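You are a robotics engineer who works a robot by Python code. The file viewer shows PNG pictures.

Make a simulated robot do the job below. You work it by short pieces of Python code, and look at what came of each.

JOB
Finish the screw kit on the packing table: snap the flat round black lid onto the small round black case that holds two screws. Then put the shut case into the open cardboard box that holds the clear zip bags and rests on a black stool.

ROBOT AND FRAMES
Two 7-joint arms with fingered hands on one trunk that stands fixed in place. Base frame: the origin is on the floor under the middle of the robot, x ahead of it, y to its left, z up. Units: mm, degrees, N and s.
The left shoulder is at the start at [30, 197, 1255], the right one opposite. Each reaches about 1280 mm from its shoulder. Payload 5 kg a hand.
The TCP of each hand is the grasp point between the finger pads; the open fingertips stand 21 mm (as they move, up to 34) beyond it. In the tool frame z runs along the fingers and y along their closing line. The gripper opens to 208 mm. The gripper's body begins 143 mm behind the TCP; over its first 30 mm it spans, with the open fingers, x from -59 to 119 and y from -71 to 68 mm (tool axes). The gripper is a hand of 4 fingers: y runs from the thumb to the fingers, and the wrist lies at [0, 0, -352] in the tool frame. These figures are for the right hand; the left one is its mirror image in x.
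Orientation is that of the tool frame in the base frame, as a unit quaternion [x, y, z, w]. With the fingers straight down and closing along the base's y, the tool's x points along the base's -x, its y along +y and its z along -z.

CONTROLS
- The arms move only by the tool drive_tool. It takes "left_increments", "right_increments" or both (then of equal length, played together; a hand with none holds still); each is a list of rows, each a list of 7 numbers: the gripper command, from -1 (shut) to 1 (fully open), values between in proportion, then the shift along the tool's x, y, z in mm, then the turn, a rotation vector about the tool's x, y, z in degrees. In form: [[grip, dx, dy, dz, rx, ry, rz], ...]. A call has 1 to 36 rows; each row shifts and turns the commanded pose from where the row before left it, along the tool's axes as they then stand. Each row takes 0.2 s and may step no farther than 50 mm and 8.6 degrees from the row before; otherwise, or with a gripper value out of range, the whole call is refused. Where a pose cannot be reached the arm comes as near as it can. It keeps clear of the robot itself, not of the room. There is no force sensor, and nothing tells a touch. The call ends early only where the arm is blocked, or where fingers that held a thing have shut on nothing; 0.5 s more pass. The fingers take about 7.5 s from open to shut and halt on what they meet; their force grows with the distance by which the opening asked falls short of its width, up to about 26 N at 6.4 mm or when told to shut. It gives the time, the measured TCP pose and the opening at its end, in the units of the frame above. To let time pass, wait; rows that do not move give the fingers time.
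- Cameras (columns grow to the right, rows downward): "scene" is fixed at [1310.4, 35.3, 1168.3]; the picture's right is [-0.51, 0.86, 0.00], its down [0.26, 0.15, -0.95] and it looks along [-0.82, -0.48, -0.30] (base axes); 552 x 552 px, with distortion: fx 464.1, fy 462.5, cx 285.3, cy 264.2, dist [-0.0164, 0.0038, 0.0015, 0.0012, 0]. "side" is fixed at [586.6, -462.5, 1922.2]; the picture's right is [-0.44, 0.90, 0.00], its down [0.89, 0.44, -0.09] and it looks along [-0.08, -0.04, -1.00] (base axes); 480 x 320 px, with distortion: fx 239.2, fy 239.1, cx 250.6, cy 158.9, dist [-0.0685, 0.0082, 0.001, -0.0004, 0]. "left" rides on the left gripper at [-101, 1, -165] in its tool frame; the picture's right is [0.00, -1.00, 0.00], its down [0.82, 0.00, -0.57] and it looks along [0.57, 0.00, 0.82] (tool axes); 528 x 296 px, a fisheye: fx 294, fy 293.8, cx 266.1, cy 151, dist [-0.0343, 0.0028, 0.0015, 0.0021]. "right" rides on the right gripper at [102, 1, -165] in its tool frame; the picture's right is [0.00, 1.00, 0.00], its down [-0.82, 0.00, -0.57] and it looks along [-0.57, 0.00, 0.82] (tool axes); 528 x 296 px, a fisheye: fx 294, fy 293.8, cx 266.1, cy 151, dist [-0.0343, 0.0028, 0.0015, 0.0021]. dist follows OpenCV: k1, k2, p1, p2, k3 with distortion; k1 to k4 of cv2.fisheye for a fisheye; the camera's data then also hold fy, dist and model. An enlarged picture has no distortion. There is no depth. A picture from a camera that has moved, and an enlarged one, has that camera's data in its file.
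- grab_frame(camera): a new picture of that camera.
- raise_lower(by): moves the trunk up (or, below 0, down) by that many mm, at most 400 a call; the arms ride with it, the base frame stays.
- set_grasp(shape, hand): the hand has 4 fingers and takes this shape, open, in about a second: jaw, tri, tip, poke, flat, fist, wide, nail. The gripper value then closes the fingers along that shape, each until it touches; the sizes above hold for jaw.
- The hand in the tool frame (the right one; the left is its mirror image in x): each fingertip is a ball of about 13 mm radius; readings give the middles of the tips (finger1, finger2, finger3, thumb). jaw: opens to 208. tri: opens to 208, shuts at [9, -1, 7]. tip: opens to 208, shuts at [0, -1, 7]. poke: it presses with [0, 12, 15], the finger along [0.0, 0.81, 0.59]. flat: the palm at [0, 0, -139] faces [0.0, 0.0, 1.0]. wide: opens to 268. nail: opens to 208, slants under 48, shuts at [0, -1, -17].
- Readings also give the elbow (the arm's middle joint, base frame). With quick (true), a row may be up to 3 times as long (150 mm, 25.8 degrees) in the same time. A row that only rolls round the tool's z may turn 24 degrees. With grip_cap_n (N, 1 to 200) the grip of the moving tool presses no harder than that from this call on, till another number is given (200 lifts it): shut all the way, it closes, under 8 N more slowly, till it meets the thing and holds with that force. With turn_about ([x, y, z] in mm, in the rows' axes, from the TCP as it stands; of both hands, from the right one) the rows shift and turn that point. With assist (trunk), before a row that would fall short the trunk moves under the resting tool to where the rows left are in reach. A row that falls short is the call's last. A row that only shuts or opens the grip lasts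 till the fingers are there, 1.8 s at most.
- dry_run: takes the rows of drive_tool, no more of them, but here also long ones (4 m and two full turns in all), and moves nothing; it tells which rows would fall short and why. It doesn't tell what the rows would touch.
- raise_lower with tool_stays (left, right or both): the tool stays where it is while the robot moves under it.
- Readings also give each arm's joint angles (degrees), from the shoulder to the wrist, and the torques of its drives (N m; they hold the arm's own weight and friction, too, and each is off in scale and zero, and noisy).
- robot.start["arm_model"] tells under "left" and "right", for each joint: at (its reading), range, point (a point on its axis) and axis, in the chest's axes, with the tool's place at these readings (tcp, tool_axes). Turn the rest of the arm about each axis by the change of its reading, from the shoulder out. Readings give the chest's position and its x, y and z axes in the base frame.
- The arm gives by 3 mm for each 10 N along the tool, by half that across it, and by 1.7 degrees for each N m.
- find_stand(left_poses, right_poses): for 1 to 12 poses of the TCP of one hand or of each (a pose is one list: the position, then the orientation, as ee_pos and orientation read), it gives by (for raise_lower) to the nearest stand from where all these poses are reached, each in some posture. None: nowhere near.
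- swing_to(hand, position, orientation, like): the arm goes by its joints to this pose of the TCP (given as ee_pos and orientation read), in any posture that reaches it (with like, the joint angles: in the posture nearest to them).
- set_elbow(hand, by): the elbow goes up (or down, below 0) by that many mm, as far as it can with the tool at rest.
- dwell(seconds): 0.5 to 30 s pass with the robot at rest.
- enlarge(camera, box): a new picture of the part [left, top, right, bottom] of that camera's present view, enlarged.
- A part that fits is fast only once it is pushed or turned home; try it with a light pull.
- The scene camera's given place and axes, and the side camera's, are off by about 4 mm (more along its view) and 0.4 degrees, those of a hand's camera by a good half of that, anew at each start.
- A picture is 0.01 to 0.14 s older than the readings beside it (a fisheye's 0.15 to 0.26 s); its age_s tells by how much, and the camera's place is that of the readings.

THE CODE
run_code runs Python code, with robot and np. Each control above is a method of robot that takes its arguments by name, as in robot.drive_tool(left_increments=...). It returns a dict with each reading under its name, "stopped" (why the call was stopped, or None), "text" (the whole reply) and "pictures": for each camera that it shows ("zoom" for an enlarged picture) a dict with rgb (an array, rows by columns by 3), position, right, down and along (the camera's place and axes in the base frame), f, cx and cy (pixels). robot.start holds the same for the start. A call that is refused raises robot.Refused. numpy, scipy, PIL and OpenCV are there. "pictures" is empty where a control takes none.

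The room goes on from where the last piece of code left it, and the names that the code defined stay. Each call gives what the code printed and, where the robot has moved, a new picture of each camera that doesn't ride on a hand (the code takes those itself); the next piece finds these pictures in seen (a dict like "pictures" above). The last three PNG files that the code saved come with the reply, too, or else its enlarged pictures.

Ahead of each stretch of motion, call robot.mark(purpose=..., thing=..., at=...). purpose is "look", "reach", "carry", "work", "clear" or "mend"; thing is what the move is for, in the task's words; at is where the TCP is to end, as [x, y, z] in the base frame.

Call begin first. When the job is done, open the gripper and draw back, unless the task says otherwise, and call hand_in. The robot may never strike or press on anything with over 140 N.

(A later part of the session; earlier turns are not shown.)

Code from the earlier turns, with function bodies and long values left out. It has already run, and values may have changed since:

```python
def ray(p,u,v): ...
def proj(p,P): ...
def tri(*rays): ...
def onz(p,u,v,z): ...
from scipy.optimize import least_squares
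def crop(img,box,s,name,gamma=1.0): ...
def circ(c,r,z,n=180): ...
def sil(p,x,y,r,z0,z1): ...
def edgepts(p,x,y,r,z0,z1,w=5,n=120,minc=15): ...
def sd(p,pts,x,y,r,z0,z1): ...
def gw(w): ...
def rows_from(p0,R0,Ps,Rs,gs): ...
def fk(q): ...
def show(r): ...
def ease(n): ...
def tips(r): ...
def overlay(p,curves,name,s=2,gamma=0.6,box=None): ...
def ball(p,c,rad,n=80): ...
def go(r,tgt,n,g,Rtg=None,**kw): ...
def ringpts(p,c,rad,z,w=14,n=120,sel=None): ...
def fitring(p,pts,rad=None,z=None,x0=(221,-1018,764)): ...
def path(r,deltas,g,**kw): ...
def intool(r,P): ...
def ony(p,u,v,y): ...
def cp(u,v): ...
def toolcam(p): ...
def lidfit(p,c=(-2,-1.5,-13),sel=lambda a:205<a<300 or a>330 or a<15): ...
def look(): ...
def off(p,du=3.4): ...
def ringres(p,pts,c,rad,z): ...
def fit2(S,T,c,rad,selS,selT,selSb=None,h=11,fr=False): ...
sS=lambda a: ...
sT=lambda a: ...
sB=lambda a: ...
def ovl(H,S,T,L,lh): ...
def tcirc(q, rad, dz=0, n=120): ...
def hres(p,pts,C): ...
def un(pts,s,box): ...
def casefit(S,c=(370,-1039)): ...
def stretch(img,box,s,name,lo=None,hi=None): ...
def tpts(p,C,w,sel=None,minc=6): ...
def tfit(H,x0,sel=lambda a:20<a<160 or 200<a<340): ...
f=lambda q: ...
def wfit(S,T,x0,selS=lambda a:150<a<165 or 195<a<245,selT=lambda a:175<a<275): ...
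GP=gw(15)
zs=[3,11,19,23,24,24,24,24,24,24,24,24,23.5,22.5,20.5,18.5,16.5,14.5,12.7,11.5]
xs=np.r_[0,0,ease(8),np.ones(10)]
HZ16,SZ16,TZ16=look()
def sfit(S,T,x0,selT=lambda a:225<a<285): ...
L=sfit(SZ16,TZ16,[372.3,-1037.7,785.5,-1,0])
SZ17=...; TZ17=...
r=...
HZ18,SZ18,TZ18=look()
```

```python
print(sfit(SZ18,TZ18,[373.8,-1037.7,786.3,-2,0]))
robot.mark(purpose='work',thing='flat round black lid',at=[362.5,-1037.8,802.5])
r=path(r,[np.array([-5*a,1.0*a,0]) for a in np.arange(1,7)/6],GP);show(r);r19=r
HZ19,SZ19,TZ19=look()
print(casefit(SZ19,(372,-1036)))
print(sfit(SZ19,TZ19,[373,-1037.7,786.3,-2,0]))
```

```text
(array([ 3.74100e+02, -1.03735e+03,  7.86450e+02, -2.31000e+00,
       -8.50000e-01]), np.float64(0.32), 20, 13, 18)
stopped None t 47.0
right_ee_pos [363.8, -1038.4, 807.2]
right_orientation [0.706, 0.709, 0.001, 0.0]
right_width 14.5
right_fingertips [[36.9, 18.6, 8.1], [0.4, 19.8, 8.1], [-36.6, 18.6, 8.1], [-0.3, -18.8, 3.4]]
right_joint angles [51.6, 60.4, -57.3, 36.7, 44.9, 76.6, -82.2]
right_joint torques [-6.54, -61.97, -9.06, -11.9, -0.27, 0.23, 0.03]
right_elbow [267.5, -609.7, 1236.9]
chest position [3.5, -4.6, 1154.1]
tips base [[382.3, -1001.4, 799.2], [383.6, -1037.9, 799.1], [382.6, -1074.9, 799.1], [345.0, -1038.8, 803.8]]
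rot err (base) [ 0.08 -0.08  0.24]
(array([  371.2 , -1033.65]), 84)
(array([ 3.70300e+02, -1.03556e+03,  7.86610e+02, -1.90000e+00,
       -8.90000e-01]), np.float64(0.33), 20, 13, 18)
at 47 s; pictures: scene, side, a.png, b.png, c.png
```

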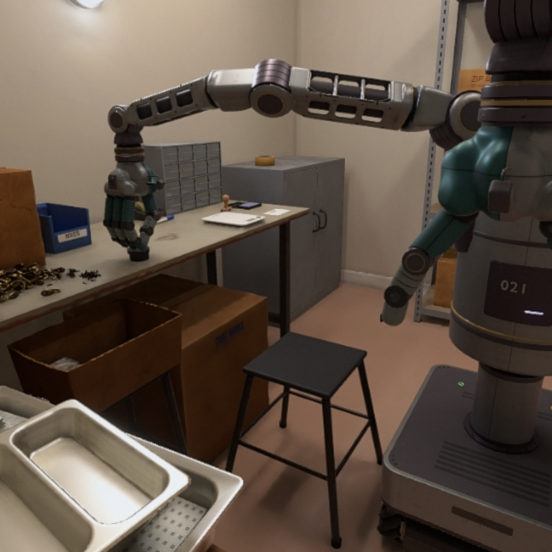

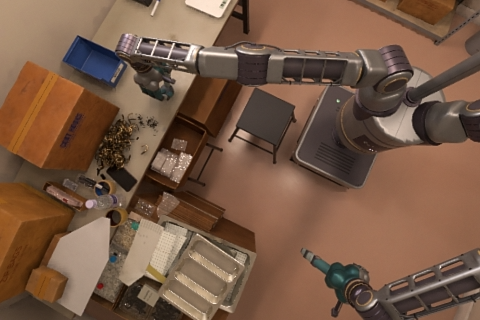

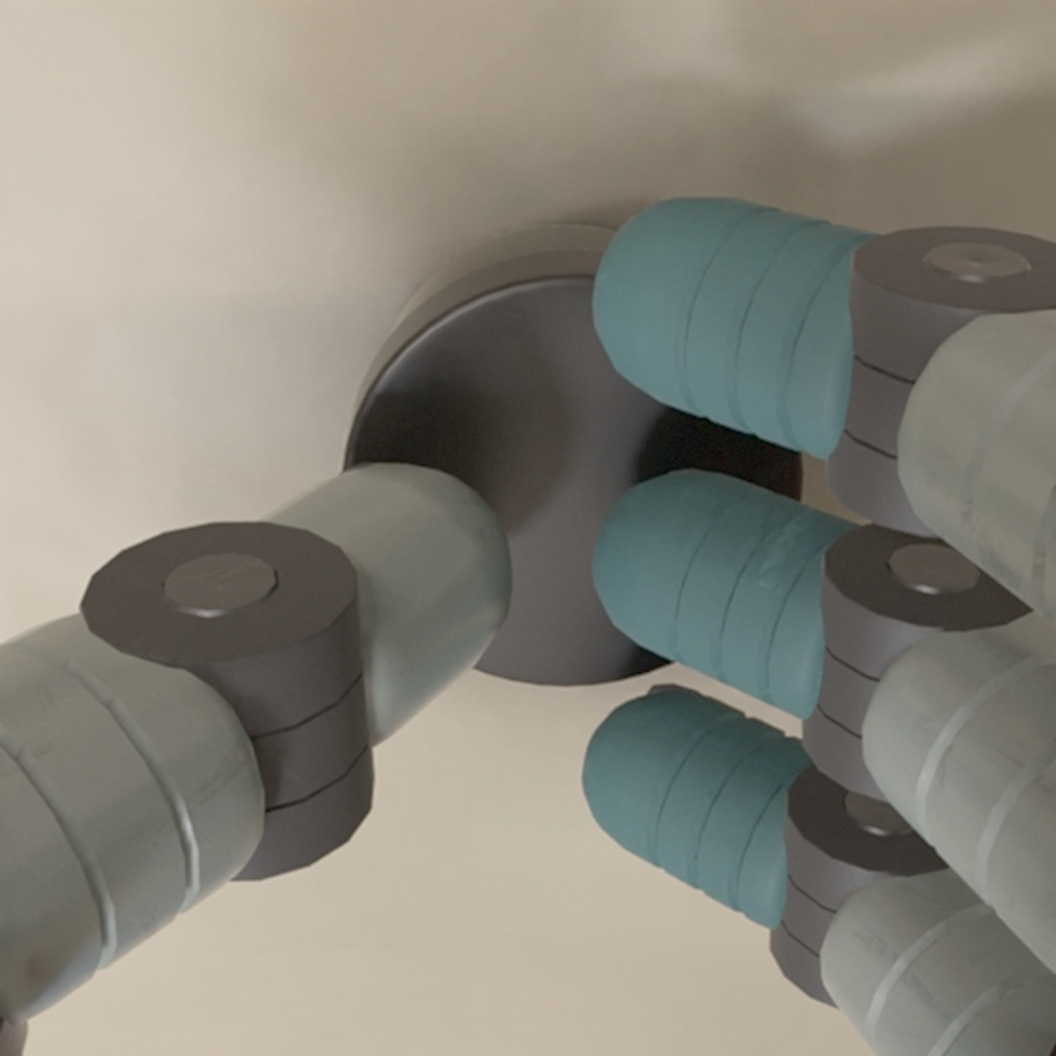

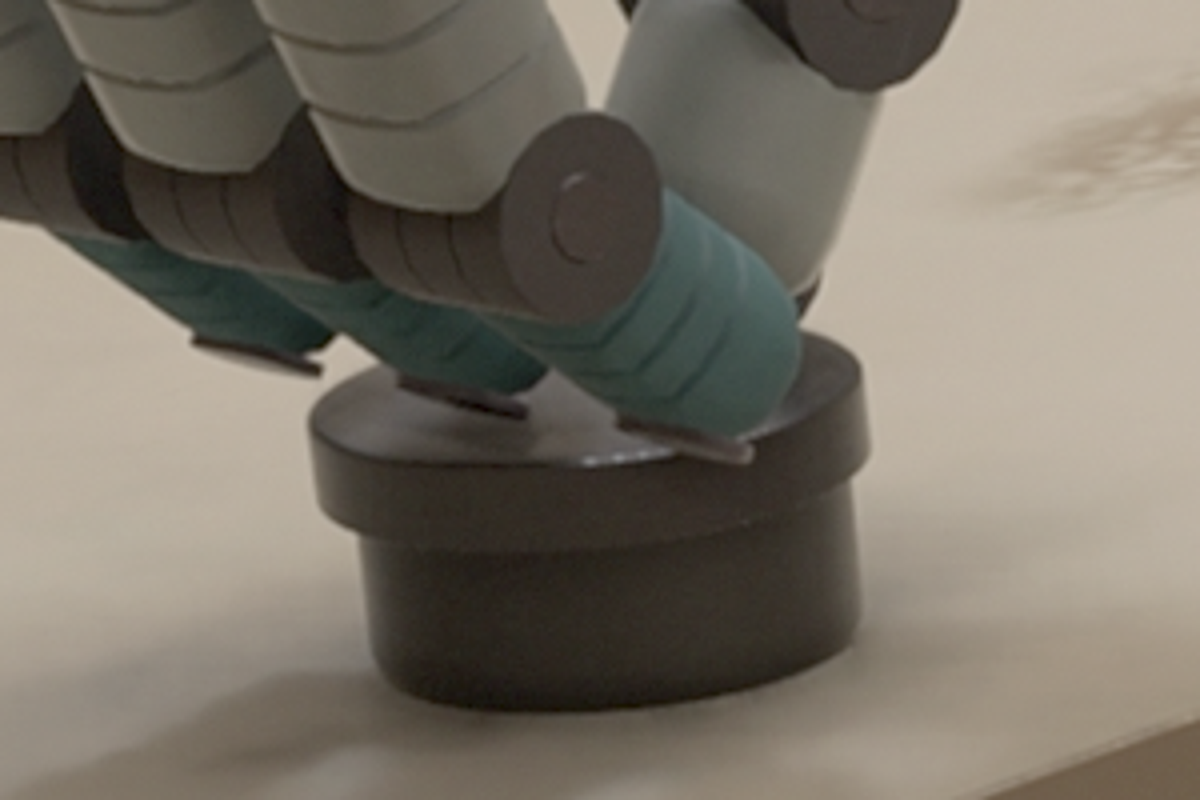

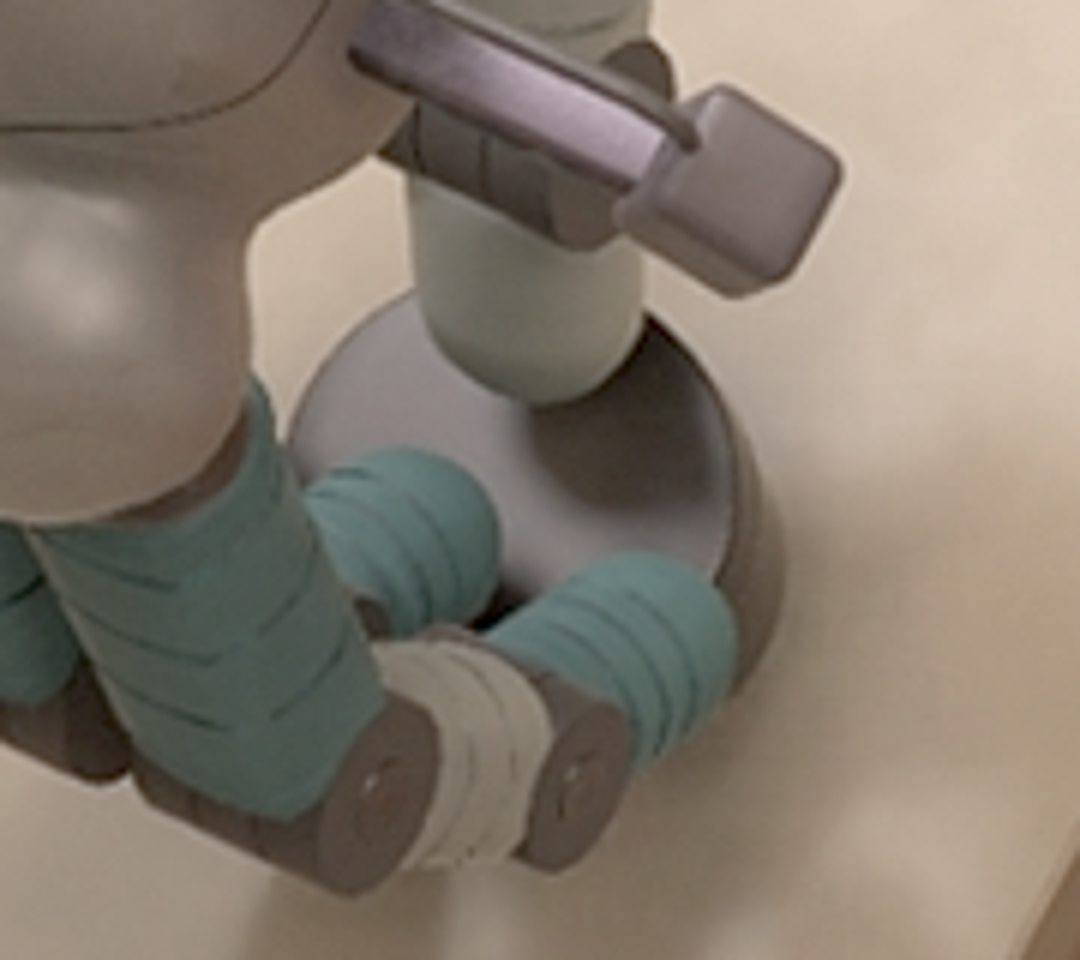

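```python
robot.mark(purpose='mend',thing='flat round black lid',at=[360,-1037.5,812])
r=path(r,[np.array([x,-x*.15,z]) for x,z in ((-.2,1.5),(-.6,2.7),(-1.2,3.4),(-1.8,3.9),(-2.4,4.4),(-2.8,5.5),(-3,8),(-3,10))],GP);show(r);r20=r
HZ20,SZ20,TZ20=look()
print(casefit(SZ20,(370,-1034)))
```

```text
stopped None t 49.0
right_ee_pos [360.0, -1038.7, 813.1]
right_orientation [0.706, 0.709, 0.0, 0.0]
right_width 15.1
right_fingertips [[37.0, 20.6, 7.8], [0.4, 19.8, 8.1], [-37.3, 20.8, 8.0], [-0.3, -21.6, 5.1]]
right_joint angles [51.1, 59.5, -57.3, 38.1, 44.5, 76.3, -82.8]
right_joint torques [-7.32, -68.65, -9.78, -14.54, -0.07, 0.25, 0.05]
right_elbow [268.2, -603.0, 1246.4]
chest position [5.5, -3.6, 1152.7]
tips base [[380.4, -1001.6, 805.3], [379.8, -1038.2, 805.0], [381.0, -1075.9, 805.1], [338.4, -1039.1, 808.0]]
rot err (base) [0.   0.   0.24]
(array([  367.37, -1033.82]), 83)
at 49 s; pictures: scene, side, a.png, b.png, c.png
```

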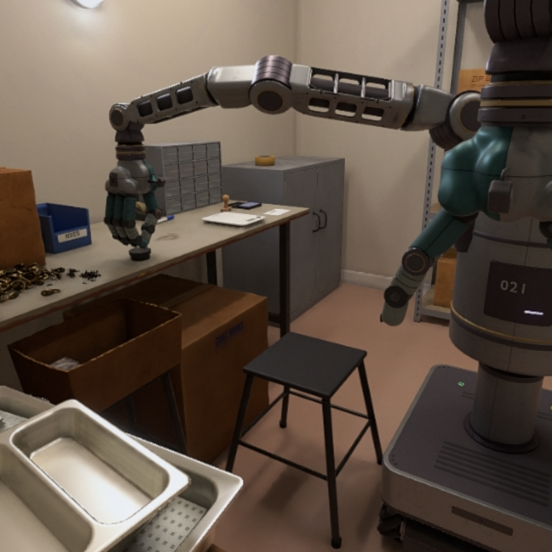

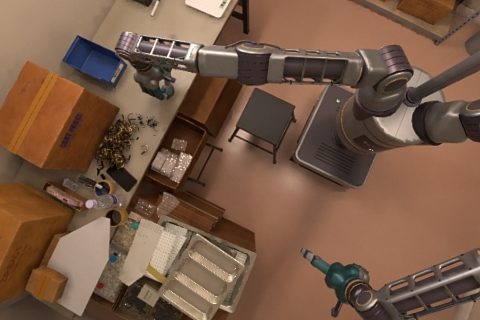

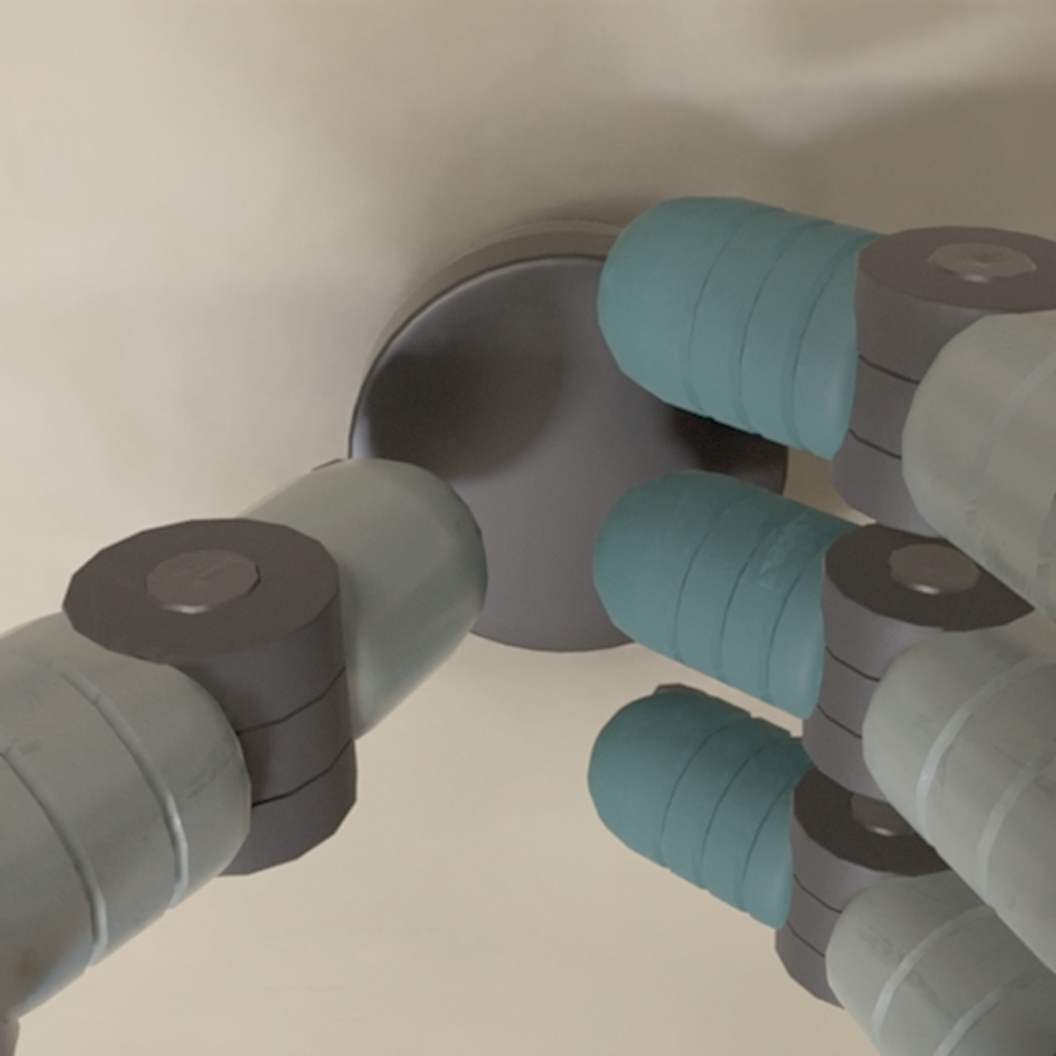

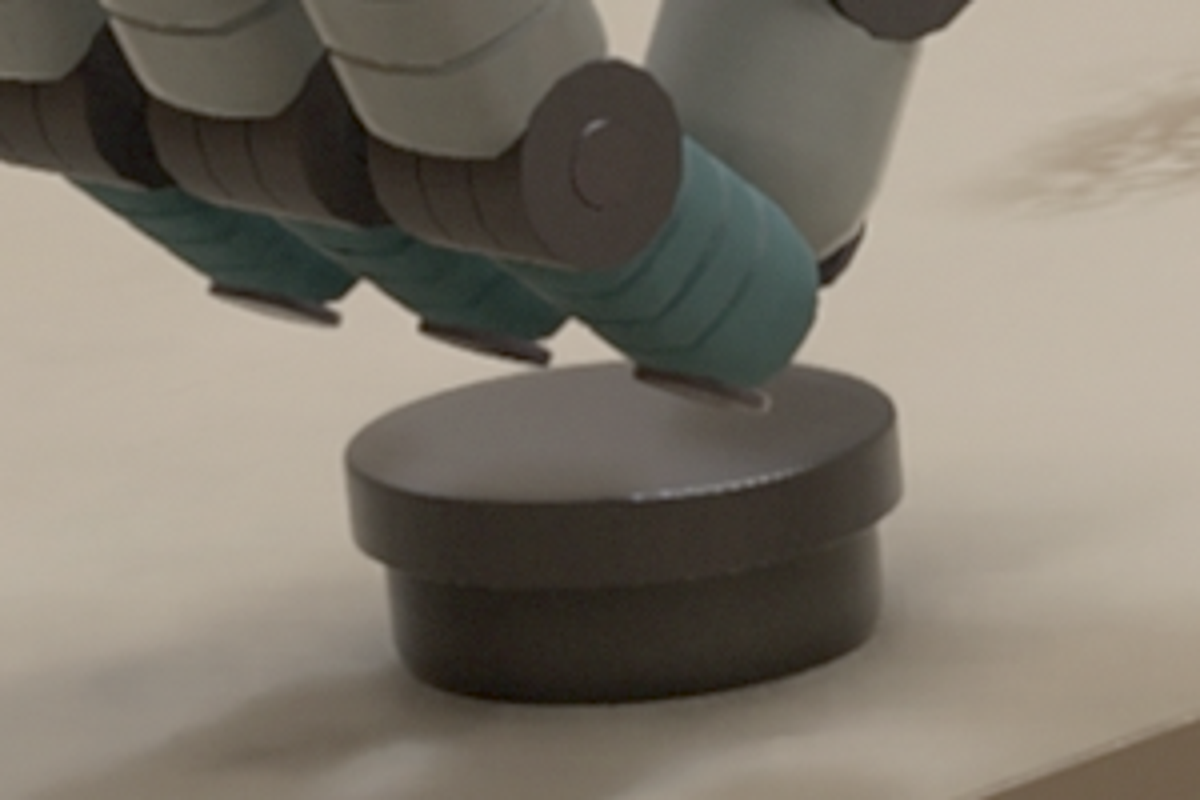

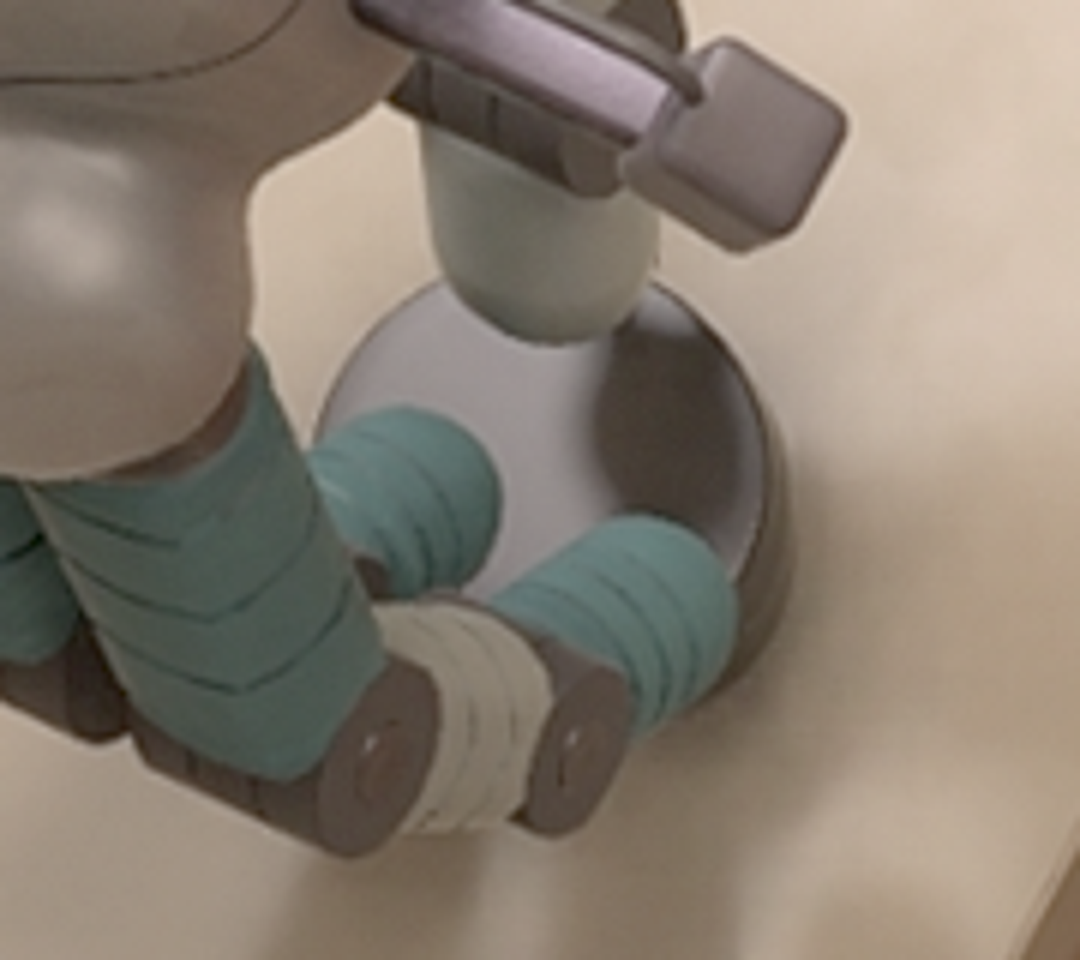

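```python
np.set_printoptions(suppress=True)
L=sfit(SZ20,TZ20,[366,-1035.4,781.7,-1,0],selT=lambda a:150<a<175 or 230<a<285);print(L)
h=lidfit(HZ20,c=(5.5,1.5,-35),sel=lambda a:252<a<285 or a>350 or 165<a<185);print(h)
if abs(L[0][3])<3 and abs(L[0][4])<3 and L[0][2]<784:
    robot.mark(purpose='work',thing='flat round black lid',at=[366,-1036.8,787])
    r=path(r,[np.array([6*a,1.7*a,-z]) for a,z in zip((.25,.65,.95,1,1,1,1,1,1,1,1,1,1),(1,3.5,7,10,12.5,15,17.5,20,22.5,24.5,26,26,26))],GP);show(r);r21=r
    HZ21,SZ21,TZ21=look()
    print(sfit(SZ21,TZ21,[366,-1035.4,779,0,0],selT=lambda a:150<a<175 or 230<a<270))
```

```text
(array([  364.97, -1035.83,   780.35,    -0.87,    -0.8 ]), np.float64(0.39), 20, 13, 26)
(array([  5.8 ,   0.3 , -33.66]), np.float64(0.03), 15)
stopped None t 51.9
right_ee_pos [366.3, -1036.1, 799.4]
right_orientation [0.705, 0.709, -0.003, -0.001]
right_width 15.3
right_fingertips [[37.0, 20.6, 7.8], [0.4, 19.8, 8.1], [-37.3, 20.8, 8.0], [-0.2, -22.6, 4.6]]
right_joint angles [51.6, 61.0, -56.7, 36.4, 44.1, 76.0, -81.6]
right_joint torques [-5.39, -46.7, -5.3, -8.14, 0.33, -0.8, 0.03]
right_elbow [267.4, -604.1, 1231.5]
chest position [3.2, -2.0, 1153.5]
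tips base [[386.6, -999.0, 791.4], [386.1, -1035.6, 791.2], [387.3, -1073.3, 791.4], [343.7, -1036.4, 794.9]]
rot err (base) [-0.16  0.32  0.32]
(array([  365.52, -1035.9 ,   779.11,    -0.55,    -1.05]), np.float64(0.32), 20, 13, 18)
at 52 s; pictures: scene, side, a.png, b.png, c.png
```

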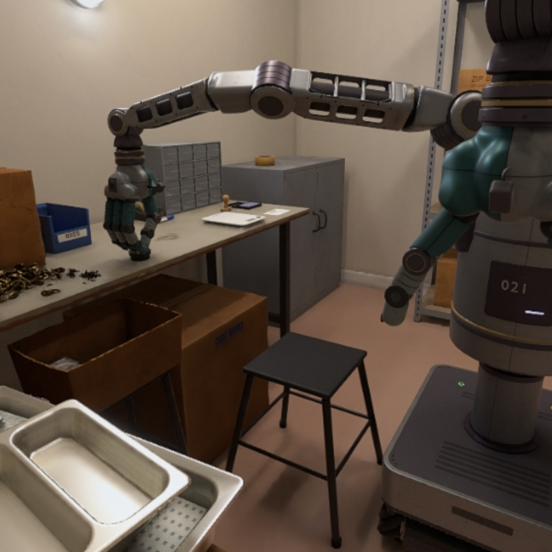

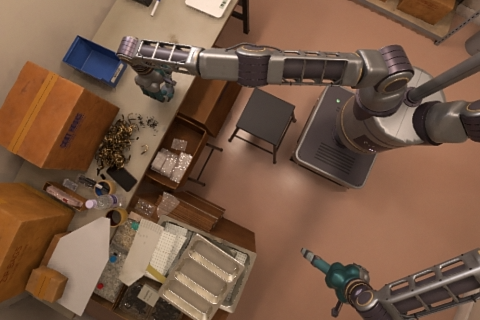

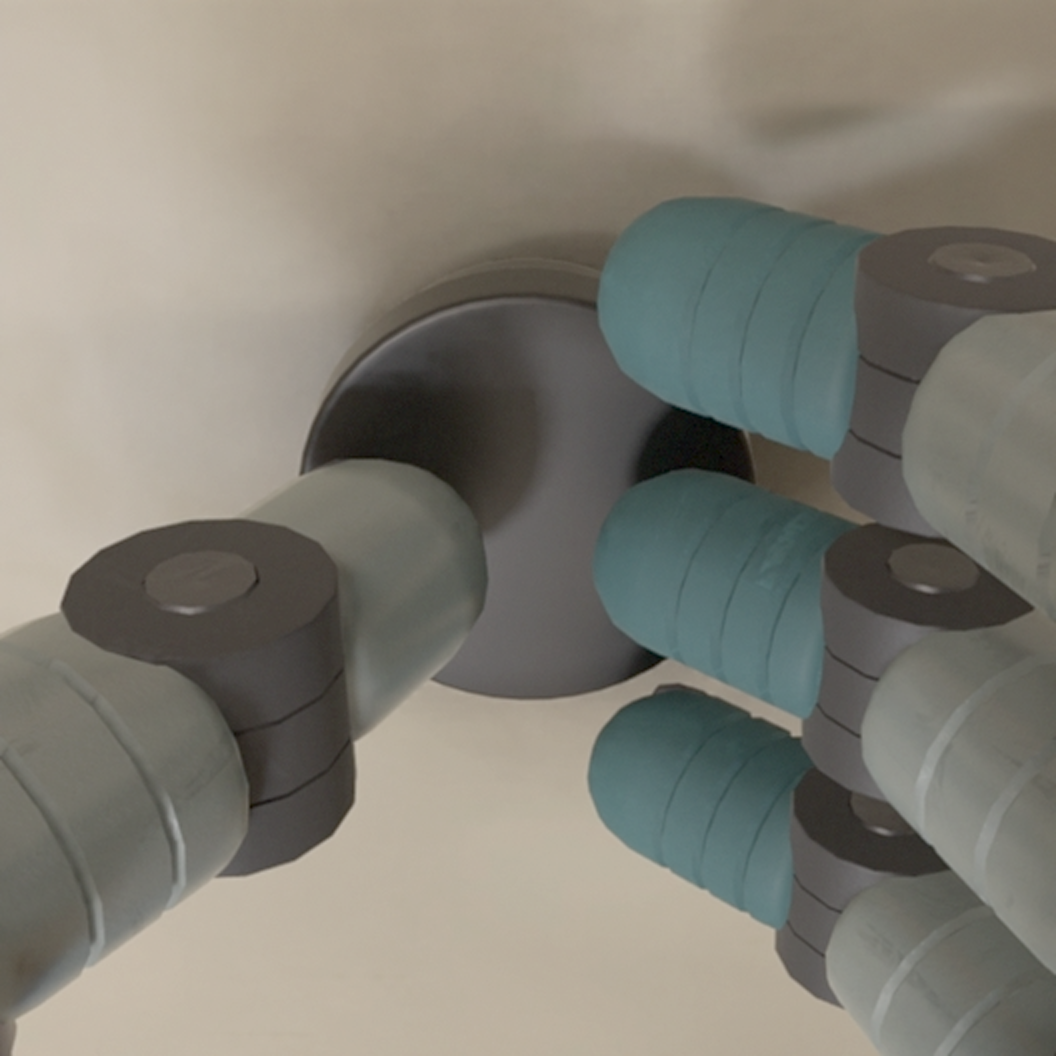

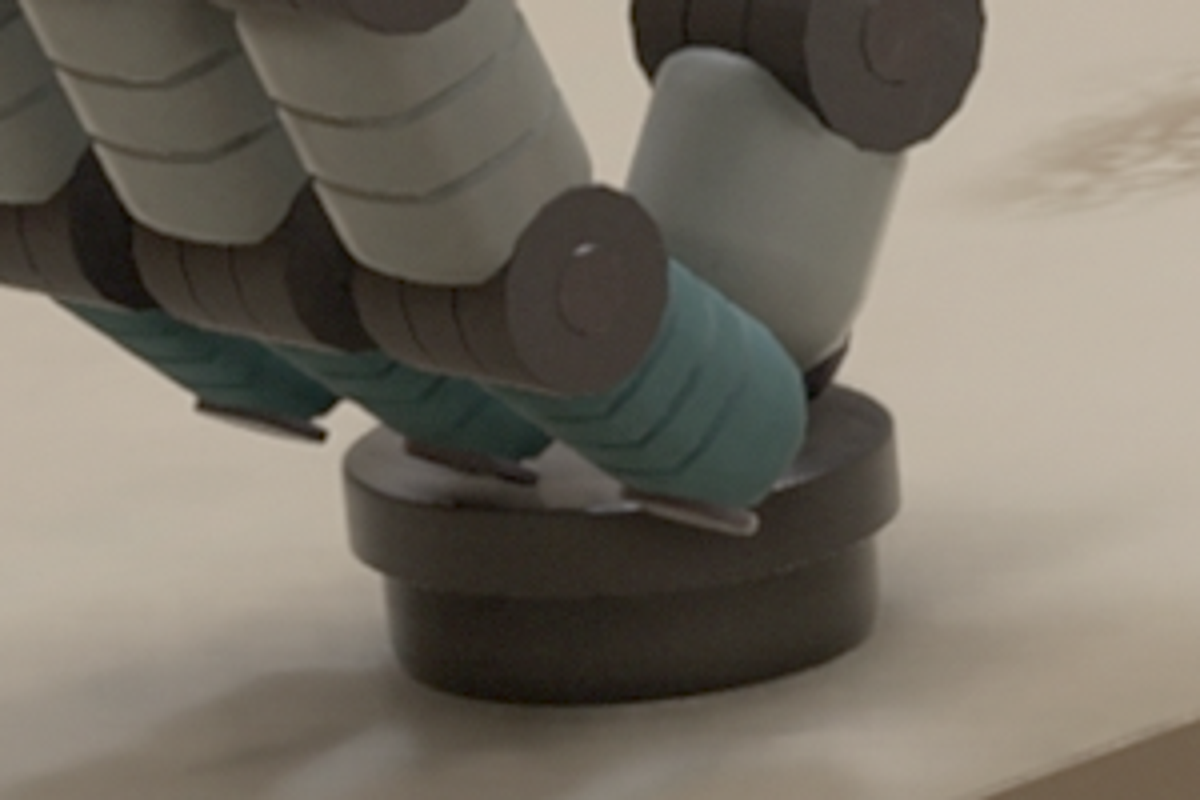

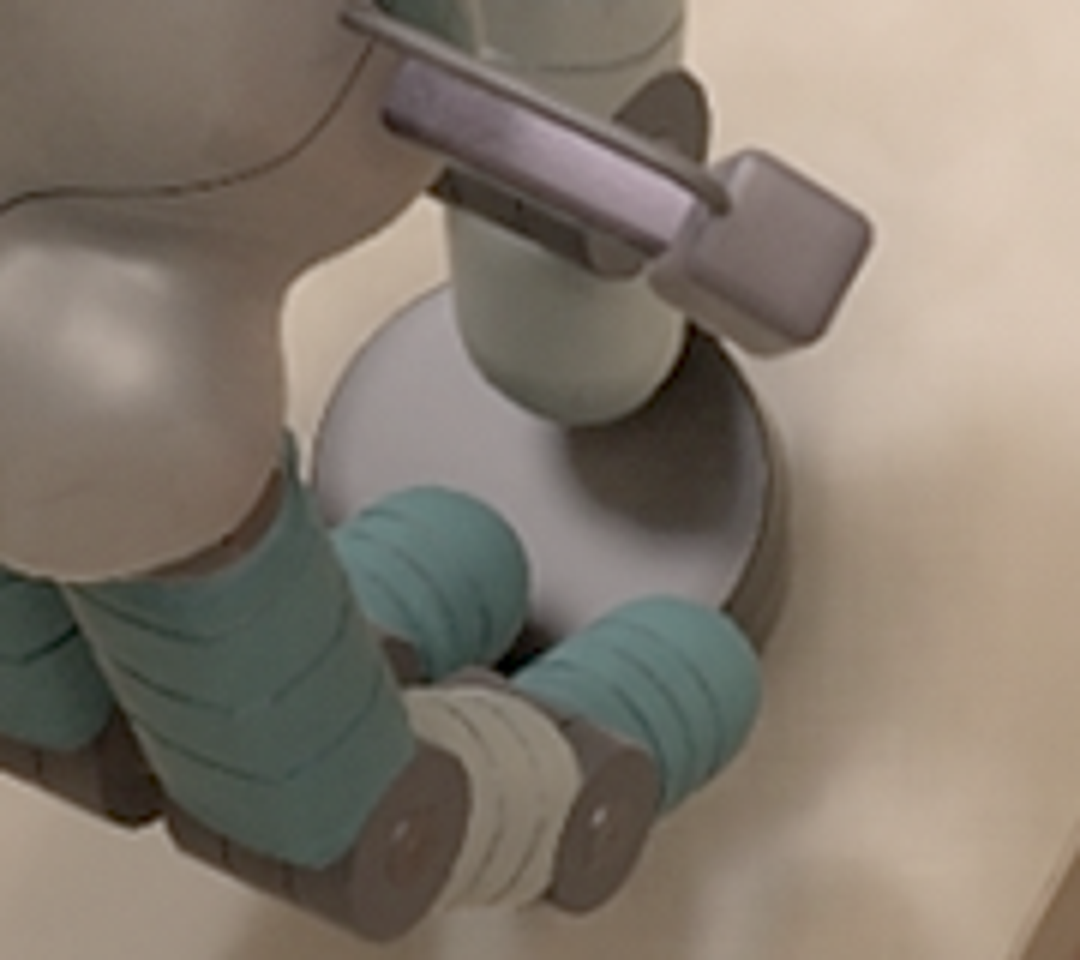

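```python
robot.mark(purpose='work',thing='flat round black lid',at=[366,-1036.8,782])
r=path(r,[np.array([0,0,-z]) for z in (1.5,3.5,5,5)],GP);show(r);r22=r
HZ22,SZ22,TZ22=look()
print(sfit(SZ22,TZ22,[365.5,-1035.9,779,0,0],selT=lambda a:150<a<175 or 230<a<270))
robot.mark(purpose='reach',thing='shut case',at=[366,-1036.8,805])
r=path(r,[np.array([0,0,z]) for z in (4,10,16,20,22.5,23)],GP);show(r);r23=r
HZ23,SZ23,TZ23=look()
print(sfit(SZ23,TZ23,[365.5,-1035.9,779,0,0],selT=lambda a:150<a<175 or 230<a<270))
print(lidfit(HZ23,c=(0,-1,-28),sel=lambda a:252<a<285 or 5<a<20 or 160<a<180))
```

```text
stopped None t 52.8
right_ee_pos [366.3, -1035.9, 799.8]
right_orientation [0.705, 0.709, -0.003, -0.001]
right_width 15.2
right_fingertips [[37.0, 20.6, 7.8], [0.2, 19.0, 8.6], [-37.3, 20.8, 8.0], [0.3, -22.7, 4.5]]
right_joint angles [51.8, 61.2, -56.6, 36.0, 44.0, 76.1, -81.4]
right_joint torques [-3.93, -38.35, -3.5, -5.41, 0.31, -1.03, 0.04]
right_elbow [268.3, -609.0, 1228.1]
chest position [2.6, -0.4, 1153.7]
tips base [[386.6, -998.8, 791.8], [385.2, -1035.6, 791.1], [387.3, -1073.1, 791.8], [343.6, -1035.7, 795.4]]
rot err (base) [-0.16  0.32  0.32]
(array([  365.55, -1035.95,   779.11,    -0.49,    -0.9 ]), np.float64(0.36), 20, 13, 17)
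stopped None t 54.3
right_ee_pos [365.1, -1036.1, 805.6]
right_orientation [0.704, 0.71, 0.0, 0.001]
right_width 14.5
right_fingertips [[37.0, 20.6, 7.8], [0.2, 20.9, 8.7], [-37.3, 20.8, 8.0], [-0.6, -24.8, 5.8]]
right_joint angles [51.1, 59.8, -56.2, 38.0, 43.6, 75.6, -82.1]
right_joint torques [-7.65, -68.18, -9.84, -15.12, 0.0, 0.3, 0.12]
right_elbow [270.8, -603.1, 1243.7]
chest position [5.0, -4.0, 1153.7]
tips base [[385.4, -998.9, 797.8], [386.0, -1035.7, 796.9], [386.2, -1073.2, 797.7], [340.3, -1036.9, 799.8]]
rot err (base) [-0.08 -0.08  0.49]
(array([  361.32, -1036.12,   779.28,    -0.96,    -0.71]), np.float64(0.55), 20, 13, 15)
(array([ -1.27,   8.34, -14.16]), np.float64(0.38), 15)
at 54 s; pictures: scene, side, a.png, b.png, c.png
```

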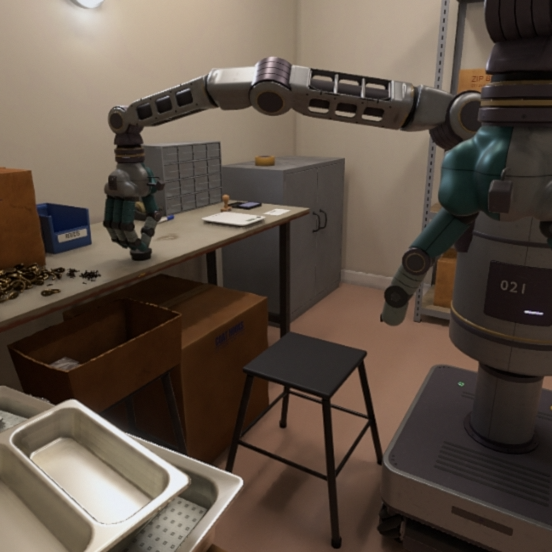

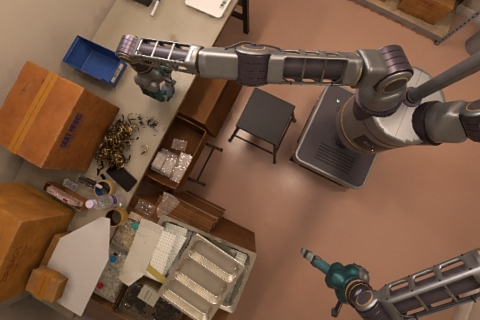

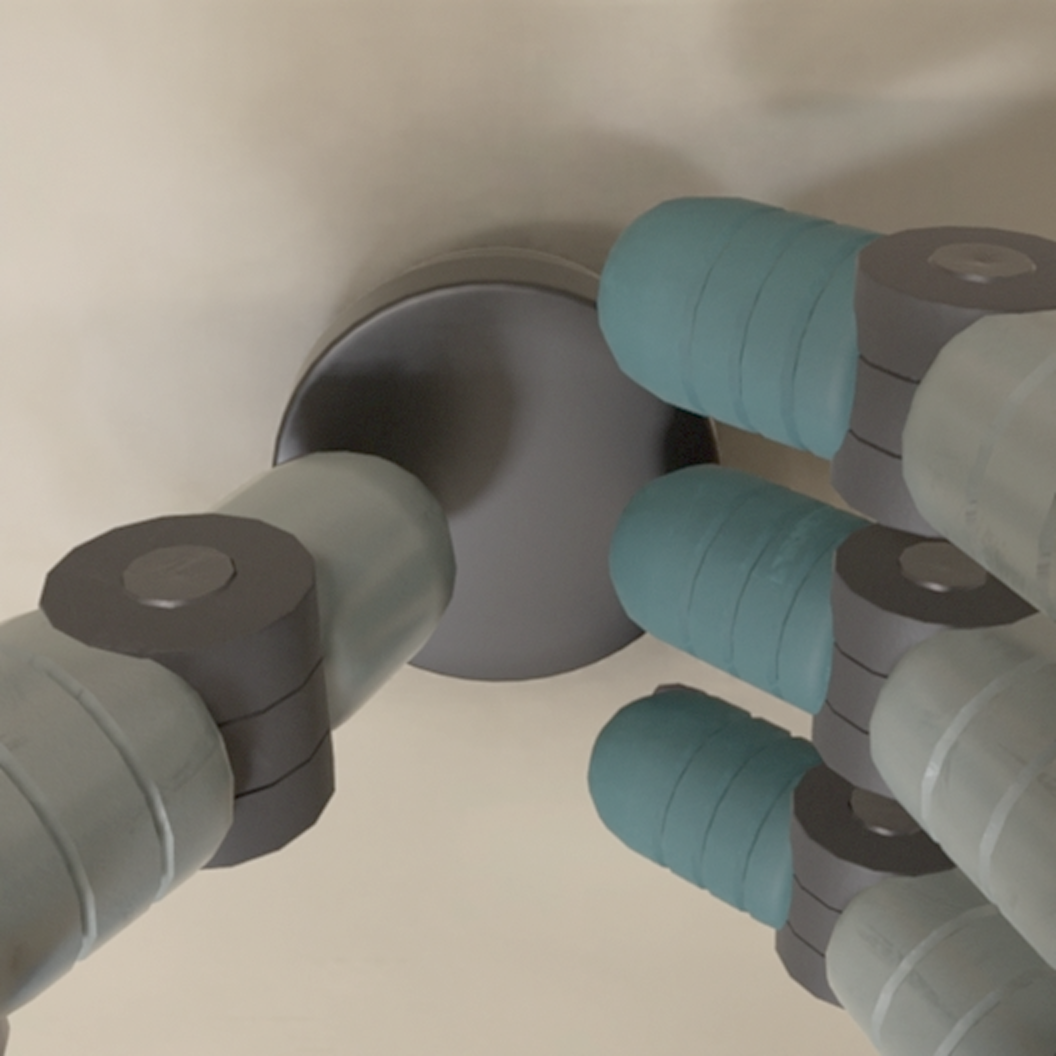

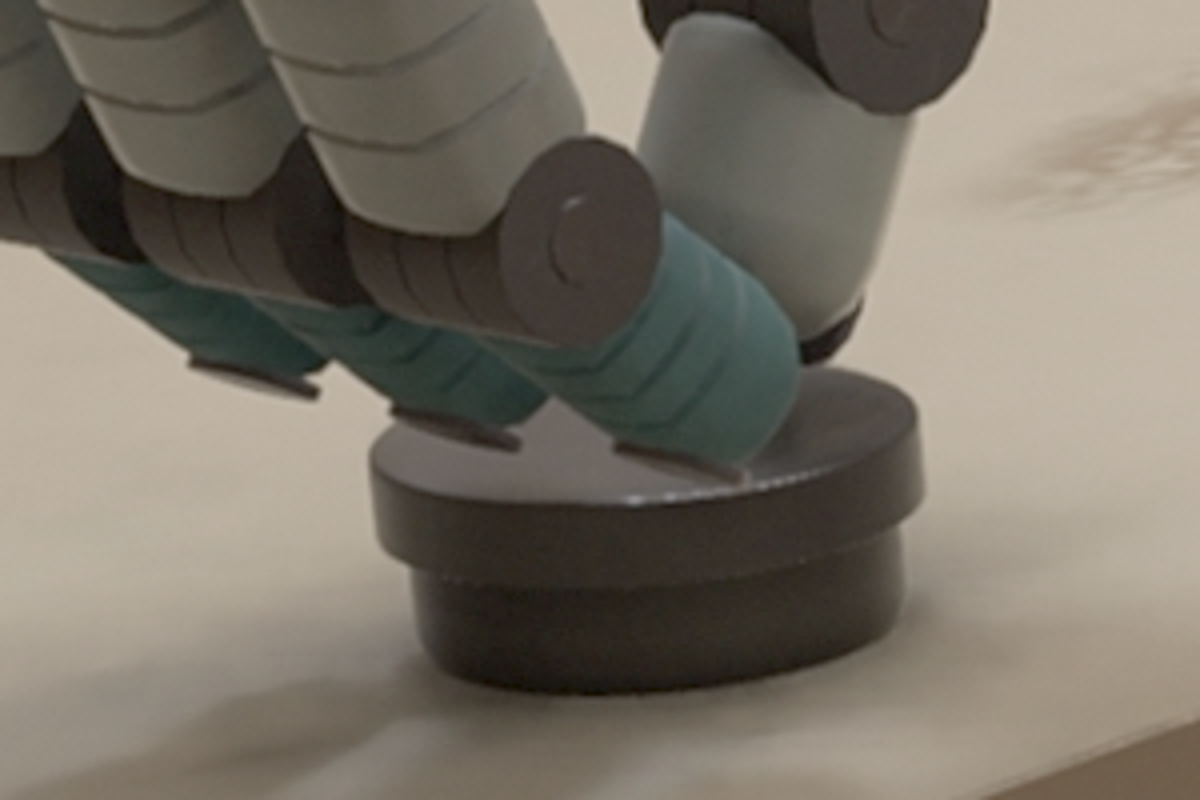

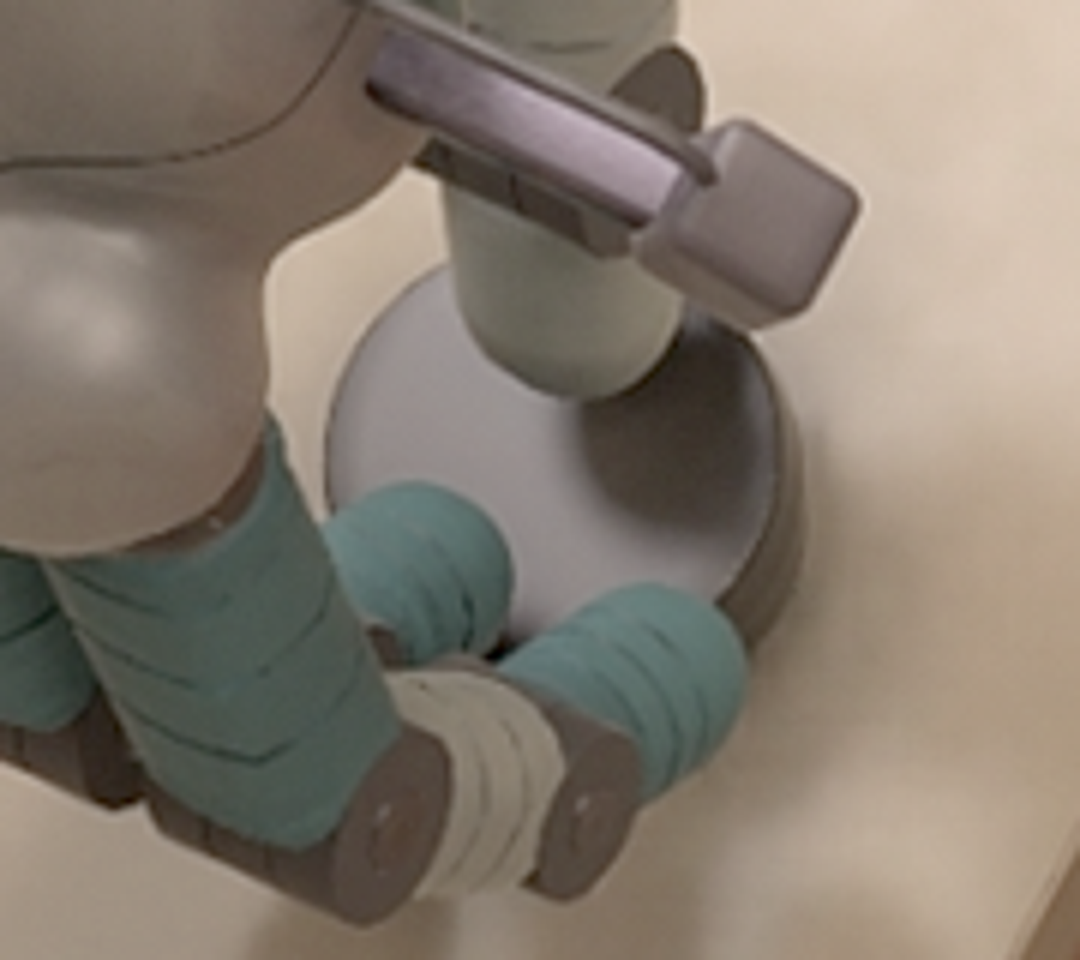

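```python
print(sfit(SZ23,TZ23,[361.3,-1036.1,779.2,-.5,-.8],selT=lambda a:230<a<285))
h=lidfit(HZ23,c=(-4.8,-1.5,-29),sel=lambda a:250<a<300 or 10<a<20 or 160<a<180);print(h)
dx,dy=h[0][0]-0.4,h[0][1]+0.3
assert abs(dx+5)<2 and abs(dy)<4
robot.mark(purpose='reach',thing='shut case',at=[365.1+dx,-1036.1+dy,779.5])
n=16;sx=np.r_[ease(9),np.ones(7)]
zs=[0.5,1,1.5,1.5,1.5,1,0.5,0,-1.5,-3.5,-6.5,-11,-16.5,-21.5,-25,-26]
r=path(r,[np.array([dx*a,dy*a,z]) for a,z in zip(sx,zs)],gw(76));show(r);r24=r
HZ24,SZ24,TZ24=look()
print(lidfit(HZ24,c=(0.4,-.3,-4.5),sel=lambda a:a>185 or a<10))
```

```text
(array([  361.22, -1036.08,   779.22,    -0.98,    -0.93]), np.float64(0.3), 20, 13, 17)
(array([ -4.61,  -1.1 , -27.46]), np.float64(0.03), 23)
stopped None t 58.8
right_ee_pos [360.8, -1036.0, 779.0]
right_orientation [0.705, 0.709, 0.0, 0.0]
right_width 75.3
right_fingertips [[37.0, 51.3, 9.0], [-0.6, 51.4, 9.5], [-36.6, 49.8, 7.3], [0.1, -52.7, 5.6]]
right_joint angles [51.9, 61.1, -55.2, 38.4, 43.6, 73.8, -82.6]
right_joint torques [-8.45, -69.61, -9.42, -14.69, 0.04, 0.19, 0.05]
right_elbow [268.7, -603.8, 1228.4]
chest position [4.9, -4.1, 1153.7]
tips base [[411.9, -998.7, 770.0], [412.2, -1036.3, 769.5], [410.8, -1072.3, 771.7], [308.1, -1036.2, 773.4]]
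rot err (base) [0.   0.   0.32]
(array([ 1.18, -0.26, -2.75]), np.float64(0.03), 62)
at 59 s; pictures: scene, side, a.png, b.png, c.png
```

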